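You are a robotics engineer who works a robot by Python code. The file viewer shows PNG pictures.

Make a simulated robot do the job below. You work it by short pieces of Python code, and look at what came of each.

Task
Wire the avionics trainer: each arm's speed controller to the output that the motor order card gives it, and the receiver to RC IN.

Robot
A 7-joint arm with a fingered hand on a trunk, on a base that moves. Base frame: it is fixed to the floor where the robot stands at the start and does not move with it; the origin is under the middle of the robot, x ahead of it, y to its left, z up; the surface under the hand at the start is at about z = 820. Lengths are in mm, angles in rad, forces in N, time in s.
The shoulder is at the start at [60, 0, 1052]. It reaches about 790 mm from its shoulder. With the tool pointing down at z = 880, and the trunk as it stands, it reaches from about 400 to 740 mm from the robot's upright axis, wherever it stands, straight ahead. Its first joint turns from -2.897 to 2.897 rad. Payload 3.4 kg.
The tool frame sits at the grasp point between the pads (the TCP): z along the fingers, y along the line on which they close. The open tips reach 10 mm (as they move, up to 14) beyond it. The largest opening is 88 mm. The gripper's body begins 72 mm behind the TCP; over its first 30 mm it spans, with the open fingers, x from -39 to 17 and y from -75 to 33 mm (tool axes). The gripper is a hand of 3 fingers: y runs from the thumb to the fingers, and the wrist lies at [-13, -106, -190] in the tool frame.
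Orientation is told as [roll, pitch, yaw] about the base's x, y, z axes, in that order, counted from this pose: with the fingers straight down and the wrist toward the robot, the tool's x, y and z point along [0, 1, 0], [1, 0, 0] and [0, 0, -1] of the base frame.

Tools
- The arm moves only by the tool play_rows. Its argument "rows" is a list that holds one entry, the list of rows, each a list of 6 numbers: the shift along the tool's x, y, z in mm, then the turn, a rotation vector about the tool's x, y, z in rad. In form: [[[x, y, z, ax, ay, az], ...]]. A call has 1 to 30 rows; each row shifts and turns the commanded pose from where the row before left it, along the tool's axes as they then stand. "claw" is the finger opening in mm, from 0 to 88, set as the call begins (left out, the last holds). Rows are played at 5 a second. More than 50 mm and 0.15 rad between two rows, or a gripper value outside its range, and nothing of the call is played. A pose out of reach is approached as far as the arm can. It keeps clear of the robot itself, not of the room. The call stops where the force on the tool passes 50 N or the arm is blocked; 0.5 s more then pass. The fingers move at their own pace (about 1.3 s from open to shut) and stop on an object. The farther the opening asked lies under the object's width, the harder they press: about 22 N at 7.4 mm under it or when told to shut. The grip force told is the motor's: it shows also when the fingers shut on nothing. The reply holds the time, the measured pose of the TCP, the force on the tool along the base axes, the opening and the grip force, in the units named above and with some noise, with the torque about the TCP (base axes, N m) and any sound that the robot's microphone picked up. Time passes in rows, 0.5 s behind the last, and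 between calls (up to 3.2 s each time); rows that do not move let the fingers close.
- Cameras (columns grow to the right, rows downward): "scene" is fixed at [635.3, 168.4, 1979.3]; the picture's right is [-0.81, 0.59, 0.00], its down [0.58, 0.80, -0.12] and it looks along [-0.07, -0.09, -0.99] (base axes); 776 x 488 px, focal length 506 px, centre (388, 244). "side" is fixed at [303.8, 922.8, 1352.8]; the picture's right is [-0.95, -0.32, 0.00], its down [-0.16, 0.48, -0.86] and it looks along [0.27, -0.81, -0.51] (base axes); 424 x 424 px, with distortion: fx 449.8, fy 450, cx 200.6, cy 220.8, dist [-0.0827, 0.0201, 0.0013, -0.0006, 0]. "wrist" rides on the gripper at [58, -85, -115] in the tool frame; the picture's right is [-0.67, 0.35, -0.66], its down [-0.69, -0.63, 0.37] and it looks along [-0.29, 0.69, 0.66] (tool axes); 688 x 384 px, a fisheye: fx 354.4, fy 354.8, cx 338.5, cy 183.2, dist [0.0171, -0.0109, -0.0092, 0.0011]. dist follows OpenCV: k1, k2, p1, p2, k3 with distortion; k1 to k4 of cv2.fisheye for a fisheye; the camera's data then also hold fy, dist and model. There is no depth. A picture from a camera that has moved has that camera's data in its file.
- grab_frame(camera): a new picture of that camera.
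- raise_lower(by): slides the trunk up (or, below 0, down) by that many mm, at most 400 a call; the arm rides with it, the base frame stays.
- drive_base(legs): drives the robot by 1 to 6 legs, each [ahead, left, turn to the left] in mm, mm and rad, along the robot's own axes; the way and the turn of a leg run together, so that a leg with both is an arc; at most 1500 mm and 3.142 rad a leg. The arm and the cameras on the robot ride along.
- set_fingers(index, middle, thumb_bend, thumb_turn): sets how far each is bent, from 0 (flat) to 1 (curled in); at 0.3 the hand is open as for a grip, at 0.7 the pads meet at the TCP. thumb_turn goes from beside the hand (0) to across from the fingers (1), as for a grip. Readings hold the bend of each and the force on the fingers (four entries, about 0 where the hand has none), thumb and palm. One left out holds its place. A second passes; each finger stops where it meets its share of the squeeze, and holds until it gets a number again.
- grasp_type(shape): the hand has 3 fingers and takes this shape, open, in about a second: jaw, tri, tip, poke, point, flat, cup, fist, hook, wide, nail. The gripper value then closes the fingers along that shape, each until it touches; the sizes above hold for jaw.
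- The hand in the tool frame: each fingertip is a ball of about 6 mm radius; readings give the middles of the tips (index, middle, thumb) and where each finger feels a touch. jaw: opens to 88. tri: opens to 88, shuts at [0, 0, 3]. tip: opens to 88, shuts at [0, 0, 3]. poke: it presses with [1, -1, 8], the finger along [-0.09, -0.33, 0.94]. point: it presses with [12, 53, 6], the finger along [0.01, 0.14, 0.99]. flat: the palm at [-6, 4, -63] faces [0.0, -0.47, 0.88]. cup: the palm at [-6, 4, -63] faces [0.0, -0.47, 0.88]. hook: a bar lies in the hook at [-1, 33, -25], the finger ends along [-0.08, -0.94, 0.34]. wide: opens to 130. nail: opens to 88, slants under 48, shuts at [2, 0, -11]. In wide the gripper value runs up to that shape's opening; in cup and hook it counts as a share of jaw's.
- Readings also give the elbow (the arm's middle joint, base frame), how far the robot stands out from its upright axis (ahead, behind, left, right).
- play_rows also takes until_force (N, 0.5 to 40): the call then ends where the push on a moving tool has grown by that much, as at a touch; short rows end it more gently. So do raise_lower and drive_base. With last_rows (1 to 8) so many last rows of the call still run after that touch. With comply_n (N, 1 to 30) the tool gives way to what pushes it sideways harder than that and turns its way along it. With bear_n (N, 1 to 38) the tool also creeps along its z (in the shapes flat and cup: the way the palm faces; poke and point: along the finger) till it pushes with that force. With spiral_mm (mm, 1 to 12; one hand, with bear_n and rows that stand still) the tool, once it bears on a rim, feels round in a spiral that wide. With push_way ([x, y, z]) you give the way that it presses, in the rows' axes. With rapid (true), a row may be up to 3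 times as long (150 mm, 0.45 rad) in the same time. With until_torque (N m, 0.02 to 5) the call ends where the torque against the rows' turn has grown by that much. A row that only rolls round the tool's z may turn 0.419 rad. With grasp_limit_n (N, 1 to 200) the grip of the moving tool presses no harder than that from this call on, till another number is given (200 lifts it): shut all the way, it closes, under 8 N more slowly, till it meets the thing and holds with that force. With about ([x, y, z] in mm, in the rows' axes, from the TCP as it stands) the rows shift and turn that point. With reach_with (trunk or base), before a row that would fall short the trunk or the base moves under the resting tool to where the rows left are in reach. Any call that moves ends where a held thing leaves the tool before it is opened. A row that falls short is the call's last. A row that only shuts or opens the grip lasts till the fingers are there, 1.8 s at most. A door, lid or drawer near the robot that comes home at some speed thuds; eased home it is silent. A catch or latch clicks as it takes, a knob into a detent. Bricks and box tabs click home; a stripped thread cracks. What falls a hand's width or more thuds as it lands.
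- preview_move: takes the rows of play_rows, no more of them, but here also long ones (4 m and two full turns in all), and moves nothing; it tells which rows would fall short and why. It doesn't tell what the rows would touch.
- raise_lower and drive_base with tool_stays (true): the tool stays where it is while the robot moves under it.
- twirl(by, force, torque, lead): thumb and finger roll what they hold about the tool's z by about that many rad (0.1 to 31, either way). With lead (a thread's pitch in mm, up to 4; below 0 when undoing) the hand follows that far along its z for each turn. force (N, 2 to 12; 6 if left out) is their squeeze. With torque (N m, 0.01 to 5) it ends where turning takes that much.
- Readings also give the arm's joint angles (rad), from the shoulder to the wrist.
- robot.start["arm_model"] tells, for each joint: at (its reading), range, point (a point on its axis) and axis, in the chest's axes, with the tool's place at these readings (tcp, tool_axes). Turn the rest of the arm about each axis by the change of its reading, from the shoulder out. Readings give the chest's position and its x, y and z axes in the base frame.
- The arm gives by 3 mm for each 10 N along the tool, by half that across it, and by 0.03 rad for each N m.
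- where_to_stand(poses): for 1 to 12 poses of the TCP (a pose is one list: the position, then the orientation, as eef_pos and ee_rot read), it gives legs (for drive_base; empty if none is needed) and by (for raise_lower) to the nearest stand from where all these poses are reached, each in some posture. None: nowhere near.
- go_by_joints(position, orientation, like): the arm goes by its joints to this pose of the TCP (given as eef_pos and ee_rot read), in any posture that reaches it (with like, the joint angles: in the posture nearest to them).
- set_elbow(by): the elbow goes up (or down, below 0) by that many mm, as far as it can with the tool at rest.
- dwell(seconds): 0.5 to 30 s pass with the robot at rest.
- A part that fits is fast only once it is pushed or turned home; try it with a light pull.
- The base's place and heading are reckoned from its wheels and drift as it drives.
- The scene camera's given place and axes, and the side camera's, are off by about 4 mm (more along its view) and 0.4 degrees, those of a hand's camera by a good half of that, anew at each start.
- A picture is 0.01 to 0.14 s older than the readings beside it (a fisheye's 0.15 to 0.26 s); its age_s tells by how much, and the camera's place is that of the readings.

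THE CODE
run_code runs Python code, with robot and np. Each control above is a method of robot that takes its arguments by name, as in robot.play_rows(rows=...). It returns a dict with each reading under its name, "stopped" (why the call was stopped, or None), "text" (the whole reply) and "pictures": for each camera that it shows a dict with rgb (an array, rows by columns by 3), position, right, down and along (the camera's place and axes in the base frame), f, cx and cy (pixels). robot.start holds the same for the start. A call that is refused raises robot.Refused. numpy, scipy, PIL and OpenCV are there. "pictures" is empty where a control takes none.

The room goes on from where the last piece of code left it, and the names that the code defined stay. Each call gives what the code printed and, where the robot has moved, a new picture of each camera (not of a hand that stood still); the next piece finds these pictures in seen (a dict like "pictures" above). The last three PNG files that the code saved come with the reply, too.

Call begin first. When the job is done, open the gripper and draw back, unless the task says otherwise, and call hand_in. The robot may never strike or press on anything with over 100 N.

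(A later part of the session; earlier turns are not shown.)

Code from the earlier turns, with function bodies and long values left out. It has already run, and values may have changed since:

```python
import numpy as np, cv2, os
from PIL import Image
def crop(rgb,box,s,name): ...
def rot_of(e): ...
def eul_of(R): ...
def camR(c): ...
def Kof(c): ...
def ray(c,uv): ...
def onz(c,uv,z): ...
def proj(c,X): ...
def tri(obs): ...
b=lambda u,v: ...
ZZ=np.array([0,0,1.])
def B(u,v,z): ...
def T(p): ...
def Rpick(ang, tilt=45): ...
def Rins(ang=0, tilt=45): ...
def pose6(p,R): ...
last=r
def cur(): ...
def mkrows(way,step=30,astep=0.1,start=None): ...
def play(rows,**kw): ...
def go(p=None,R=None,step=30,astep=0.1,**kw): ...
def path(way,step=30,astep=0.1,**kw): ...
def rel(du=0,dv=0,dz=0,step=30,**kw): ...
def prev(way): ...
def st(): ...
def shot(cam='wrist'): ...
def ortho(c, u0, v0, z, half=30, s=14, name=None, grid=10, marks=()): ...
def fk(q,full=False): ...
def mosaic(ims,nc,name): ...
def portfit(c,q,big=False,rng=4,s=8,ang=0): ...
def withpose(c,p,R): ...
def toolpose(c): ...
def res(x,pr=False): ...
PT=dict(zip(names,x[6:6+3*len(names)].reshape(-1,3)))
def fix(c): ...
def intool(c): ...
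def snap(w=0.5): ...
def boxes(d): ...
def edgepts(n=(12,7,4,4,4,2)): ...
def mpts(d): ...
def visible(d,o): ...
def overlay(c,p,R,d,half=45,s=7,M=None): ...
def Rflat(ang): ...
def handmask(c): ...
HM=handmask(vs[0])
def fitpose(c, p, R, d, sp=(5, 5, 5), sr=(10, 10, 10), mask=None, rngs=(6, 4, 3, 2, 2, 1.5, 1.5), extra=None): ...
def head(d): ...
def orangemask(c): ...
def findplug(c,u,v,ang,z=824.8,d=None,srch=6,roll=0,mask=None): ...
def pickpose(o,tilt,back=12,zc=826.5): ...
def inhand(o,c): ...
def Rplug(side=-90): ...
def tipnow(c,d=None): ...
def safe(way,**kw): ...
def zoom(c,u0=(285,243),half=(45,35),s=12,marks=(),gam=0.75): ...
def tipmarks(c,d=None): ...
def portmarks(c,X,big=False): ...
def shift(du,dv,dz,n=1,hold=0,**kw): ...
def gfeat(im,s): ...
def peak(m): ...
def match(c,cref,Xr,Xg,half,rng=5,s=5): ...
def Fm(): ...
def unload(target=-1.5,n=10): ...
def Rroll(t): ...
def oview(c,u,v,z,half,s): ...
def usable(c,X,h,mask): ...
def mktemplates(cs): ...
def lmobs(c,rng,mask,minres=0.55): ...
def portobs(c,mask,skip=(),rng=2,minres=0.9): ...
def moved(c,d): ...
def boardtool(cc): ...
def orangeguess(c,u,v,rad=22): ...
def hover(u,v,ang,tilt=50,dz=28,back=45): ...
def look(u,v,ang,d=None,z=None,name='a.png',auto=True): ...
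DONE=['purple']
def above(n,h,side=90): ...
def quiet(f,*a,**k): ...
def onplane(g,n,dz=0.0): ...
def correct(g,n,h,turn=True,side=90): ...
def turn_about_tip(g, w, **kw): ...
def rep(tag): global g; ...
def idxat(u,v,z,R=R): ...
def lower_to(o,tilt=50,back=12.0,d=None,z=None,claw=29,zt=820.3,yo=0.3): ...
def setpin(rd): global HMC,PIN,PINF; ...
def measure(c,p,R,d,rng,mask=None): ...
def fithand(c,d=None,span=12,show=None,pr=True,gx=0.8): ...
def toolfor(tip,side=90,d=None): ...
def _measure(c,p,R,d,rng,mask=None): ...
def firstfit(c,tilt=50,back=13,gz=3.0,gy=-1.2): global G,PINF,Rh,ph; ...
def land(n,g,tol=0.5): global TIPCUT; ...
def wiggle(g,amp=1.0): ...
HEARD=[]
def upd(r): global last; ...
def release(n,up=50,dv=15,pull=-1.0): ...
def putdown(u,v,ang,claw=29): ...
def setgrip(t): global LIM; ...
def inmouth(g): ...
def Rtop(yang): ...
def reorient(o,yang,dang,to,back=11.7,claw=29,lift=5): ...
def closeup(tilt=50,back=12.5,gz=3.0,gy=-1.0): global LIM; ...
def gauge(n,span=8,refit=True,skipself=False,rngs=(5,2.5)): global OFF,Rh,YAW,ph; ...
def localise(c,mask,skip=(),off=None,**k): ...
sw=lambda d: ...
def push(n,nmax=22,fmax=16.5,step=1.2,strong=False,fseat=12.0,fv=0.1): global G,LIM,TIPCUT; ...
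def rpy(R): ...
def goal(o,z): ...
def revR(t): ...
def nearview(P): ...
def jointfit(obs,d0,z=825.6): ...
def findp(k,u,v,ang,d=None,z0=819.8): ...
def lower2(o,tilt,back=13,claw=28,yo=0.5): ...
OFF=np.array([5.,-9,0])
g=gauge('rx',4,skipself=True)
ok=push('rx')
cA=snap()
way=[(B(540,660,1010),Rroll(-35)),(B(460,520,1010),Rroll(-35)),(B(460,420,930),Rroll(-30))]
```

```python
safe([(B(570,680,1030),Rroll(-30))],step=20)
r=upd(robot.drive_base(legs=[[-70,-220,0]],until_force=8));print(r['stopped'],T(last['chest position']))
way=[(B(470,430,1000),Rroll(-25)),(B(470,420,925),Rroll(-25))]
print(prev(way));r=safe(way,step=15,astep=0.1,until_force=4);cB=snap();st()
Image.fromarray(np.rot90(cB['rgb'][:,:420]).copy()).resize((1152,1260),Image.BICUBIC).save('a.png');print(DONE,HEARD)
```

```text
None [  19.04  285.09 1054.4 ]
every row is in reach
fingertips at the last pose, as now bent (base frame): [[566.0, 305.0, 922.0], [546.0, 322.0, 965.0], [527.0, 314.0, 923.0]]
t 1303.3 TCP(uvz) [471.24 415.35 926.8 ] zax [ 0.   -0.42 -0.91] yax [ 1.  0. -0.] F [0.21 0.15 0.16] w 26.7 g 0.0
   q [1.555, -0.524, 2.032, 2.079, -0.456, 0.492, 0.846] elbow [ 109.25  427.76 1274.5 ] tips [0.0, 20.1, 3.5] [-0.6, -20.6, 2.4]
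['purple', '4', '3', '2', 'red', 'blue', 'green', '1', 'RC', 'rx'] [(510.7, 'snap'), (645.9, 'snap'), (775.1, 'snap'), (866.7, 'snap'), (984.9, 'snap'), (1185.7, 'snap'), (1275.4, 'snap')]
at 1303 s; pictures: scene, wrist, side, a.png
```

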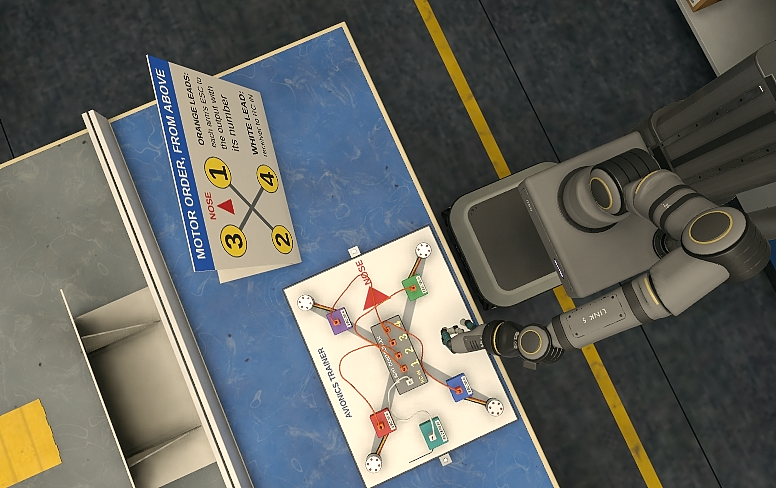

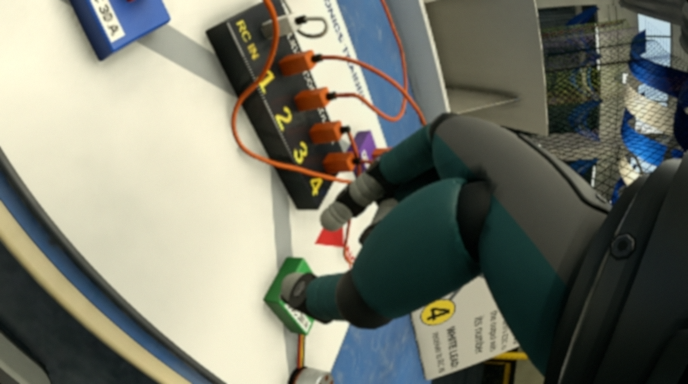

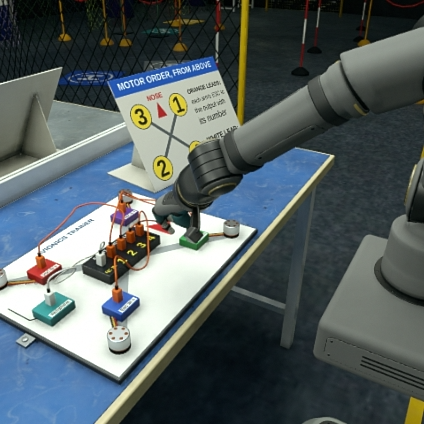

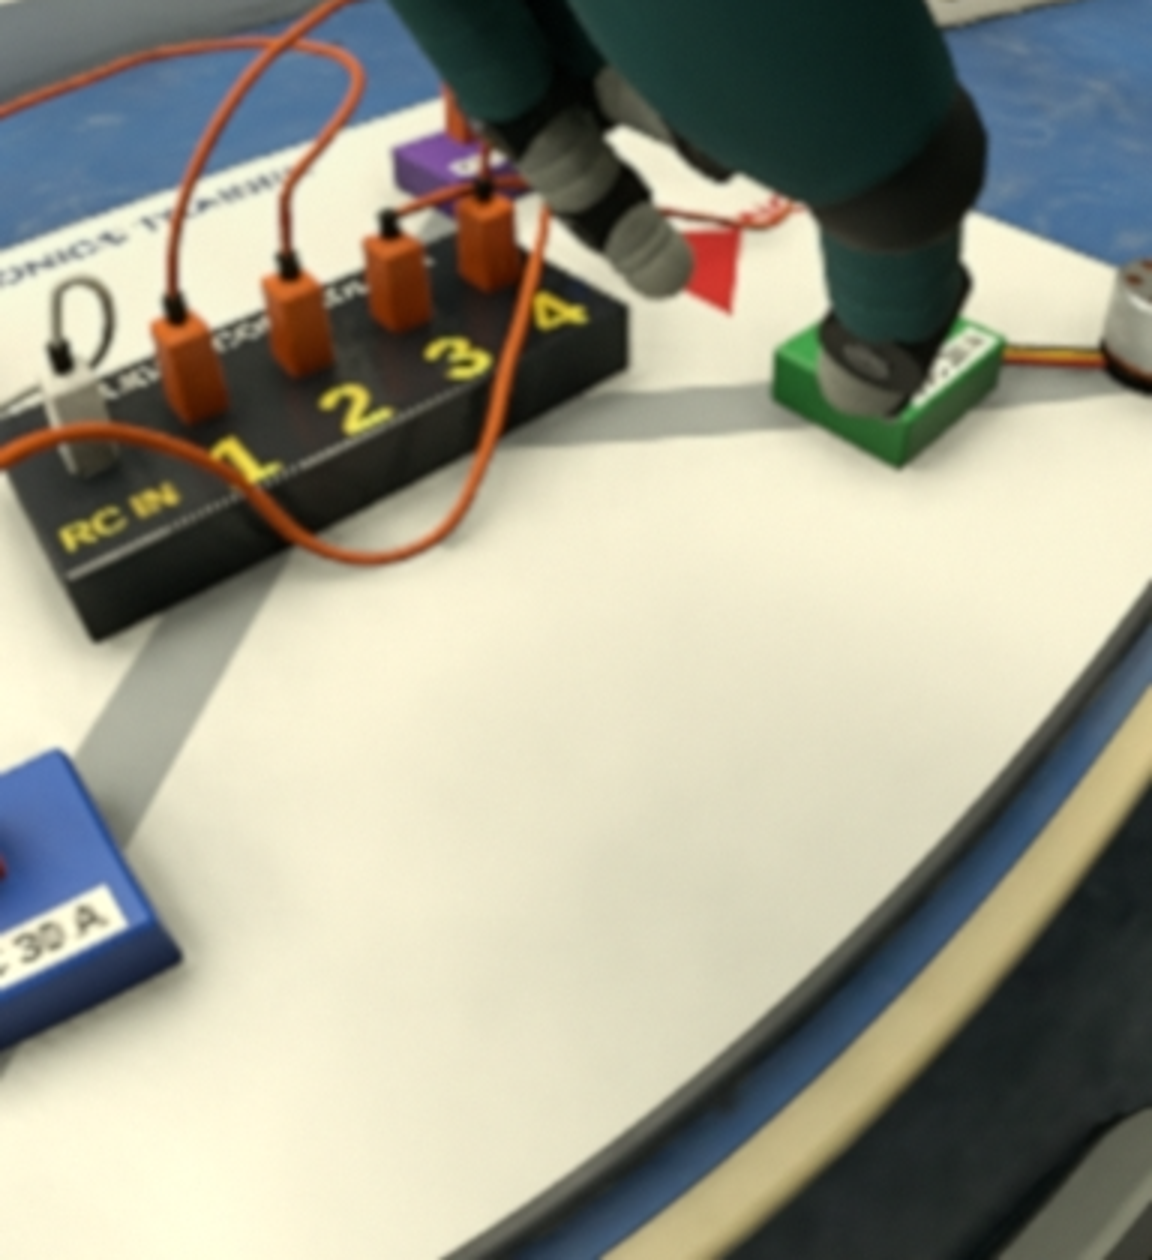

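```python
safe([(B(470,400,1000),Rroll(-10)),(B(490,270,990),Rroll(5))],step=20,until_force=4);c1=snap()
safe([(B(480,400,1020),Rroll(5)),(B(500,540,1000),Rroll(5))],step=20,until_force=4);c2=snap()
def patch(k,n):
    kk,_=quiet(localise,k,HM,DONE,off=OFF,rngs=(14,5,2.5),sp=8);uv=proj(kk,B(*PT[n])+ZZ*8)
    return zoom(k,u0=tuple(uv),half=(30,30),s=7,gam=0.9)
mosaic([patch(c1,'green'),patch(c1,'purple'),patch(c1,'4'),patch(c2,'blue'),patch(c2,'red'),patch(c2,'rx')],3,'a.png')
mosaic([c1['rgb'],c2['rgb']],2,'b.png')
```

```text
at 1324 s; pictures: scene, wrist, side, a.png, b.png
```

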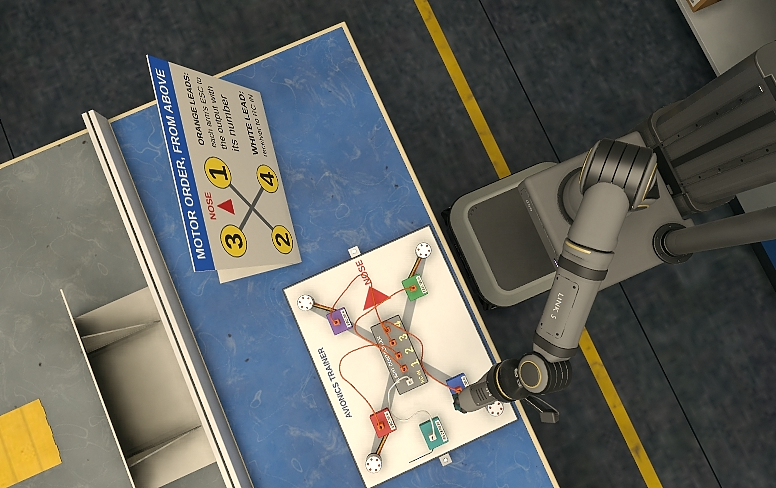

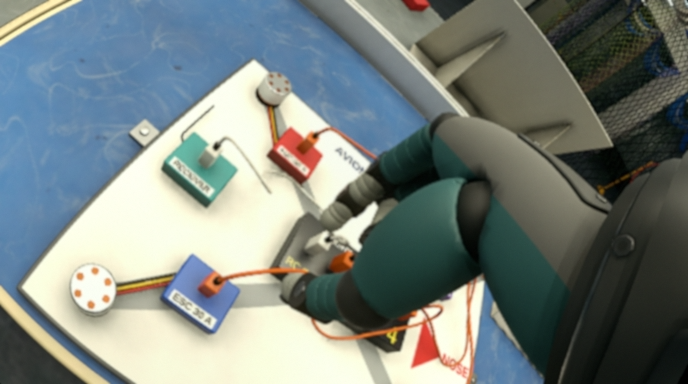

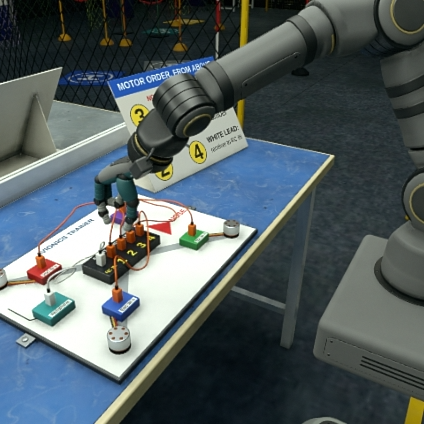

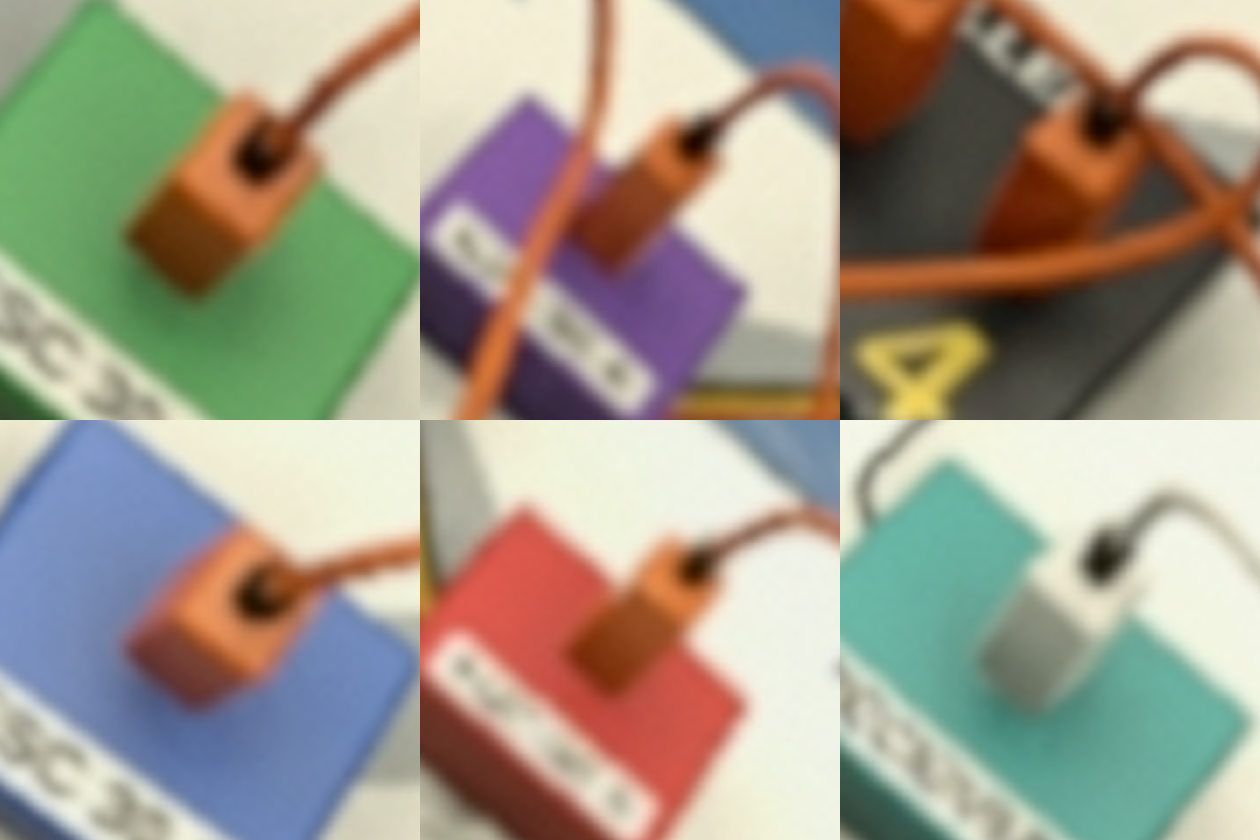

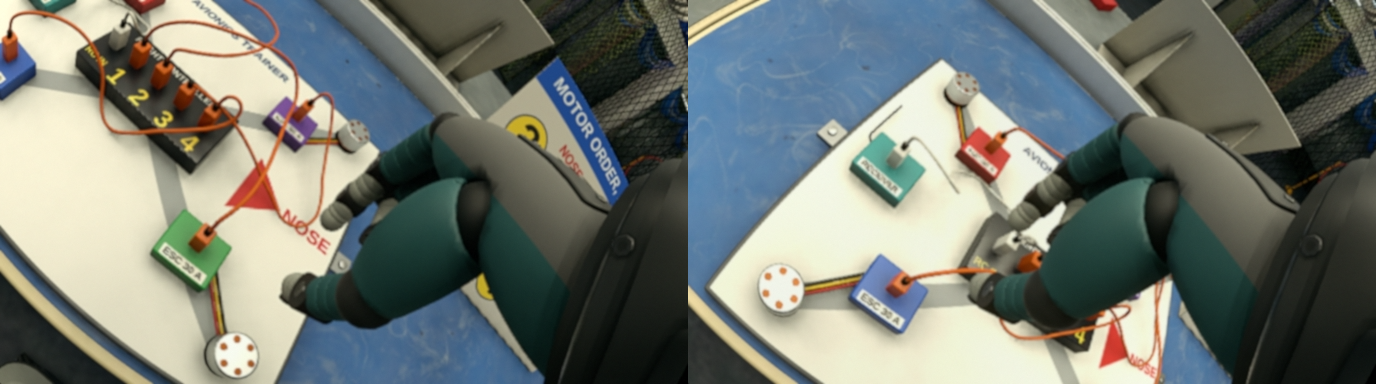

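```python
safe([(B(460,480,1080),Rroll(0)),(B(430,90,1090),Rroll(0))],step=25,claw=80,until_force=6);upd(robot.dwell(seconds=3));st()
s=shot('scene');mosaic([robot.start['pictures']['scene']['rgb'],s['rgb']],2,'a.png')
s2=shot('side');crop(s2['rgb'],(0,130,300,400),4,'b.png');crop(s['rgb'],(270,200,550,488),4,'c.png')
```

```text
t 1348.0 TCP(uvz) [ 425.84   91.23 1090.4 ] zax [ 0. -0. -1.] yax [ 1.   -0.01  0.  ] F [ 0.05 -0.17  0.08] w 80.2 g 0.0
   q [0.503, -0.113, -0.192, 1.915, 0.497, 0.874, -0.923] elbow [  78.84  277.45 1318.3 ] tips [0.3, 46.2, 3.3] [0.5, -46.8, 2.6]
at 1348 s; pictures: scene, wrist, side, a.png, b.png, c.png
```

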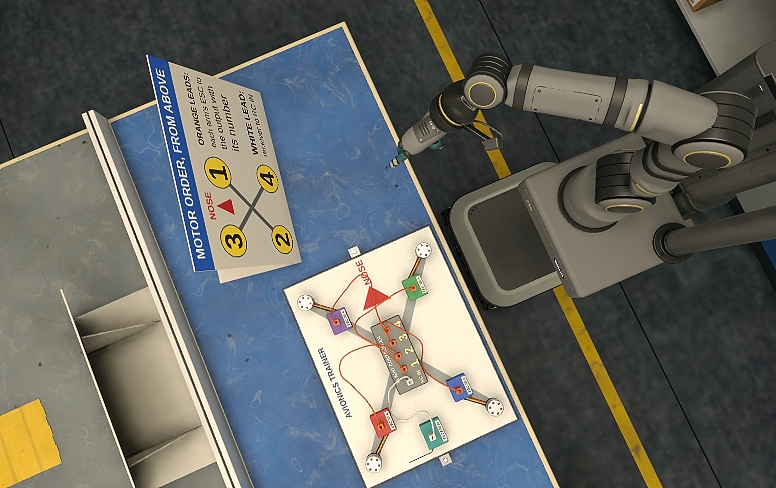

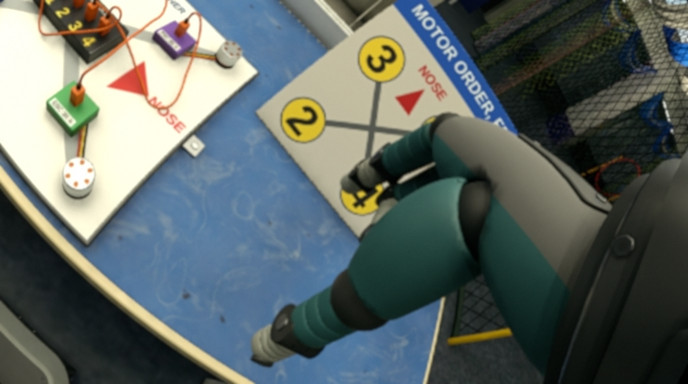

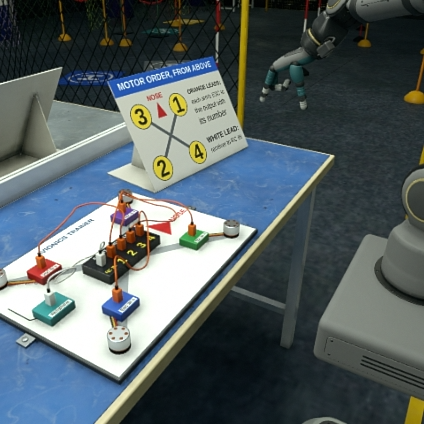

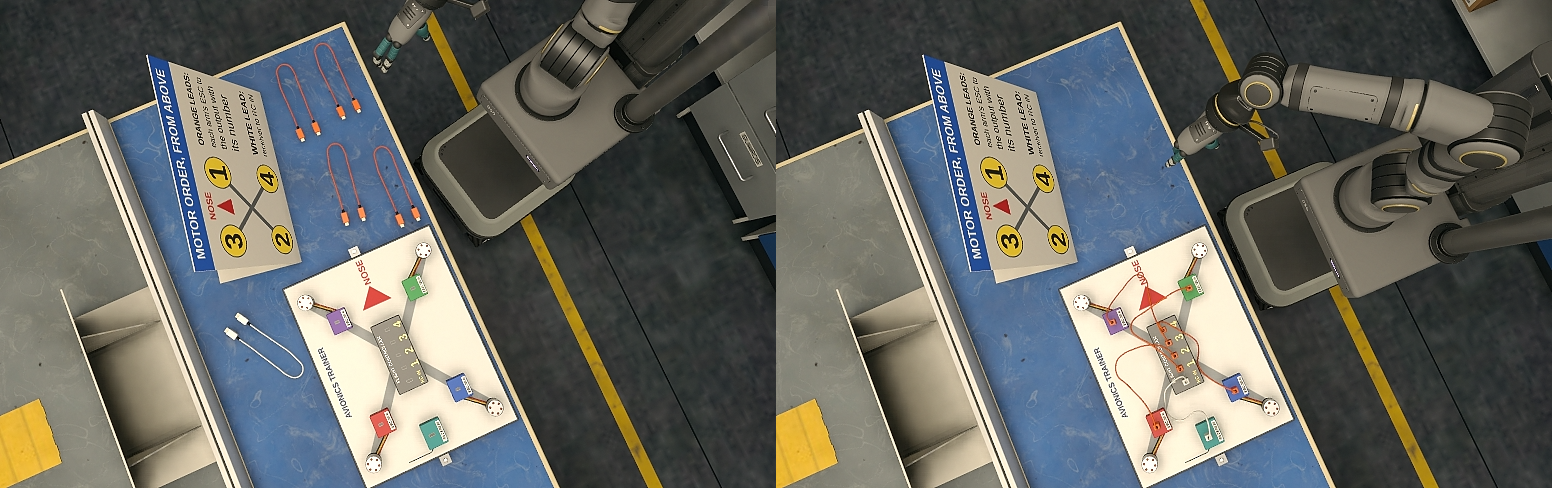

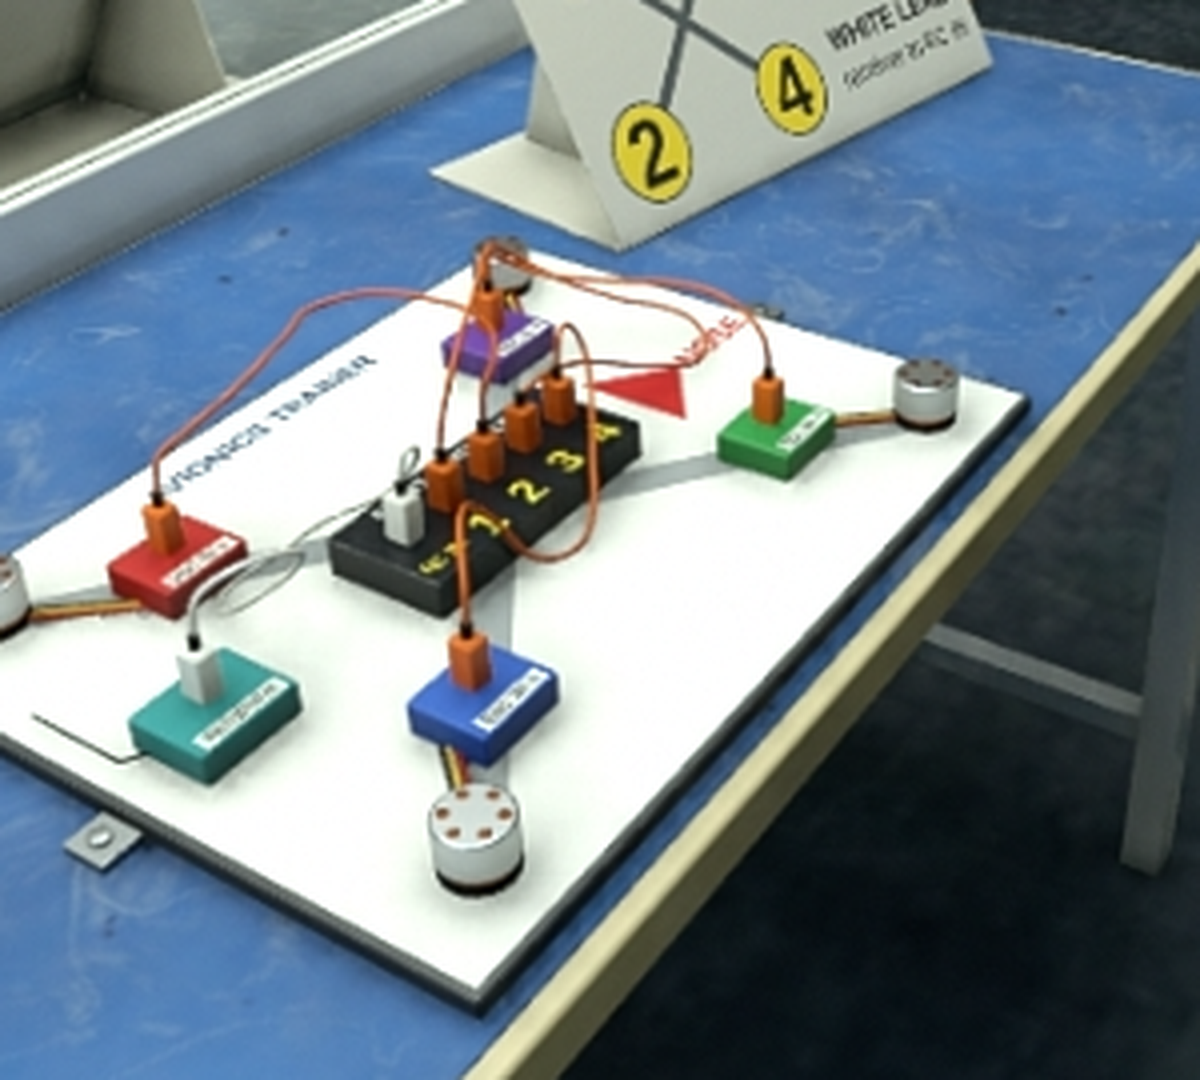

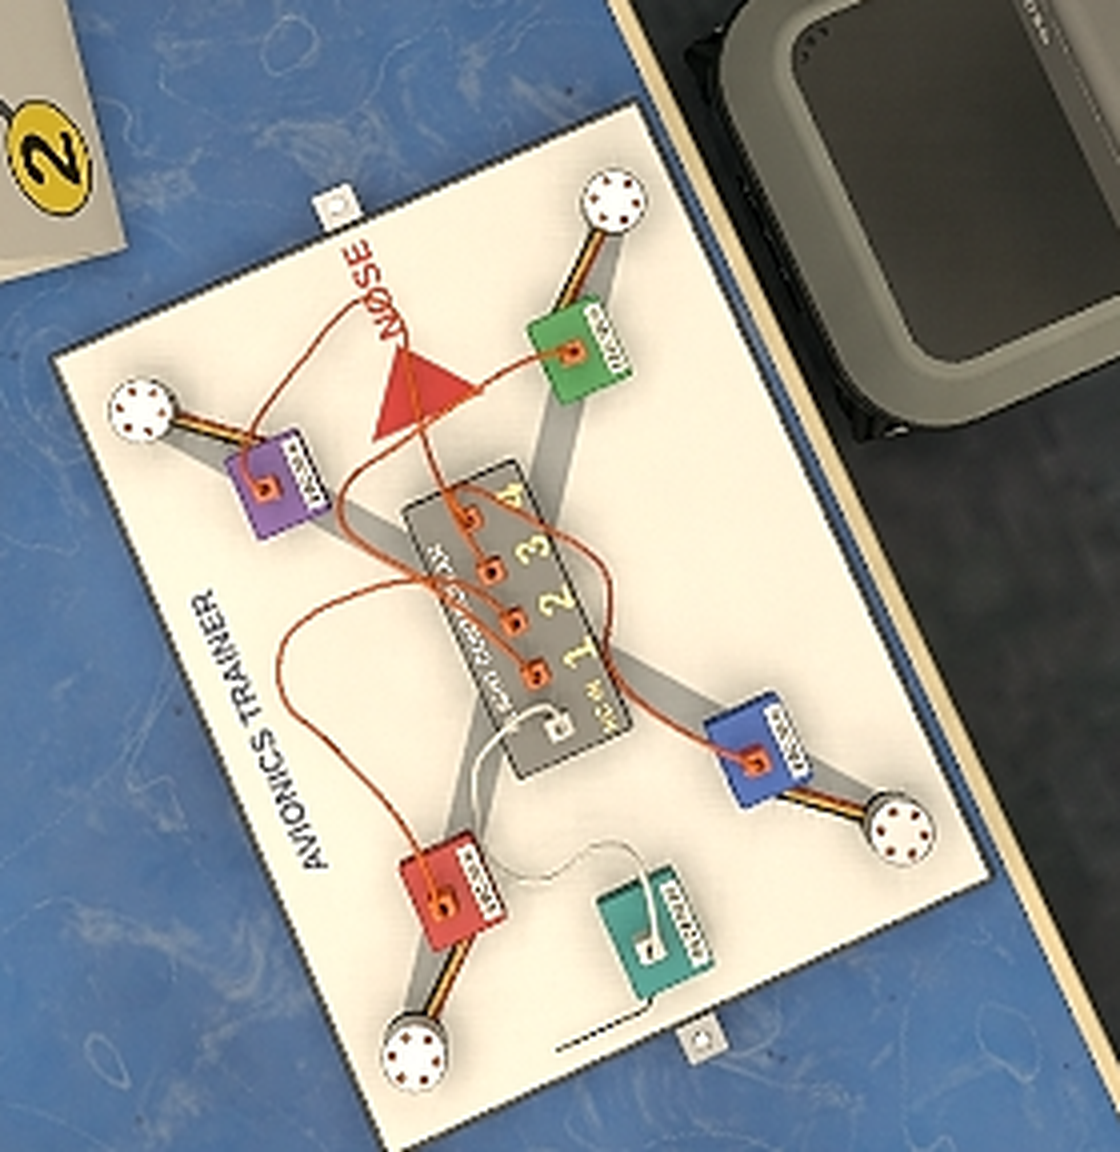

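Request:
hand_in()

```text
Handed in.
```

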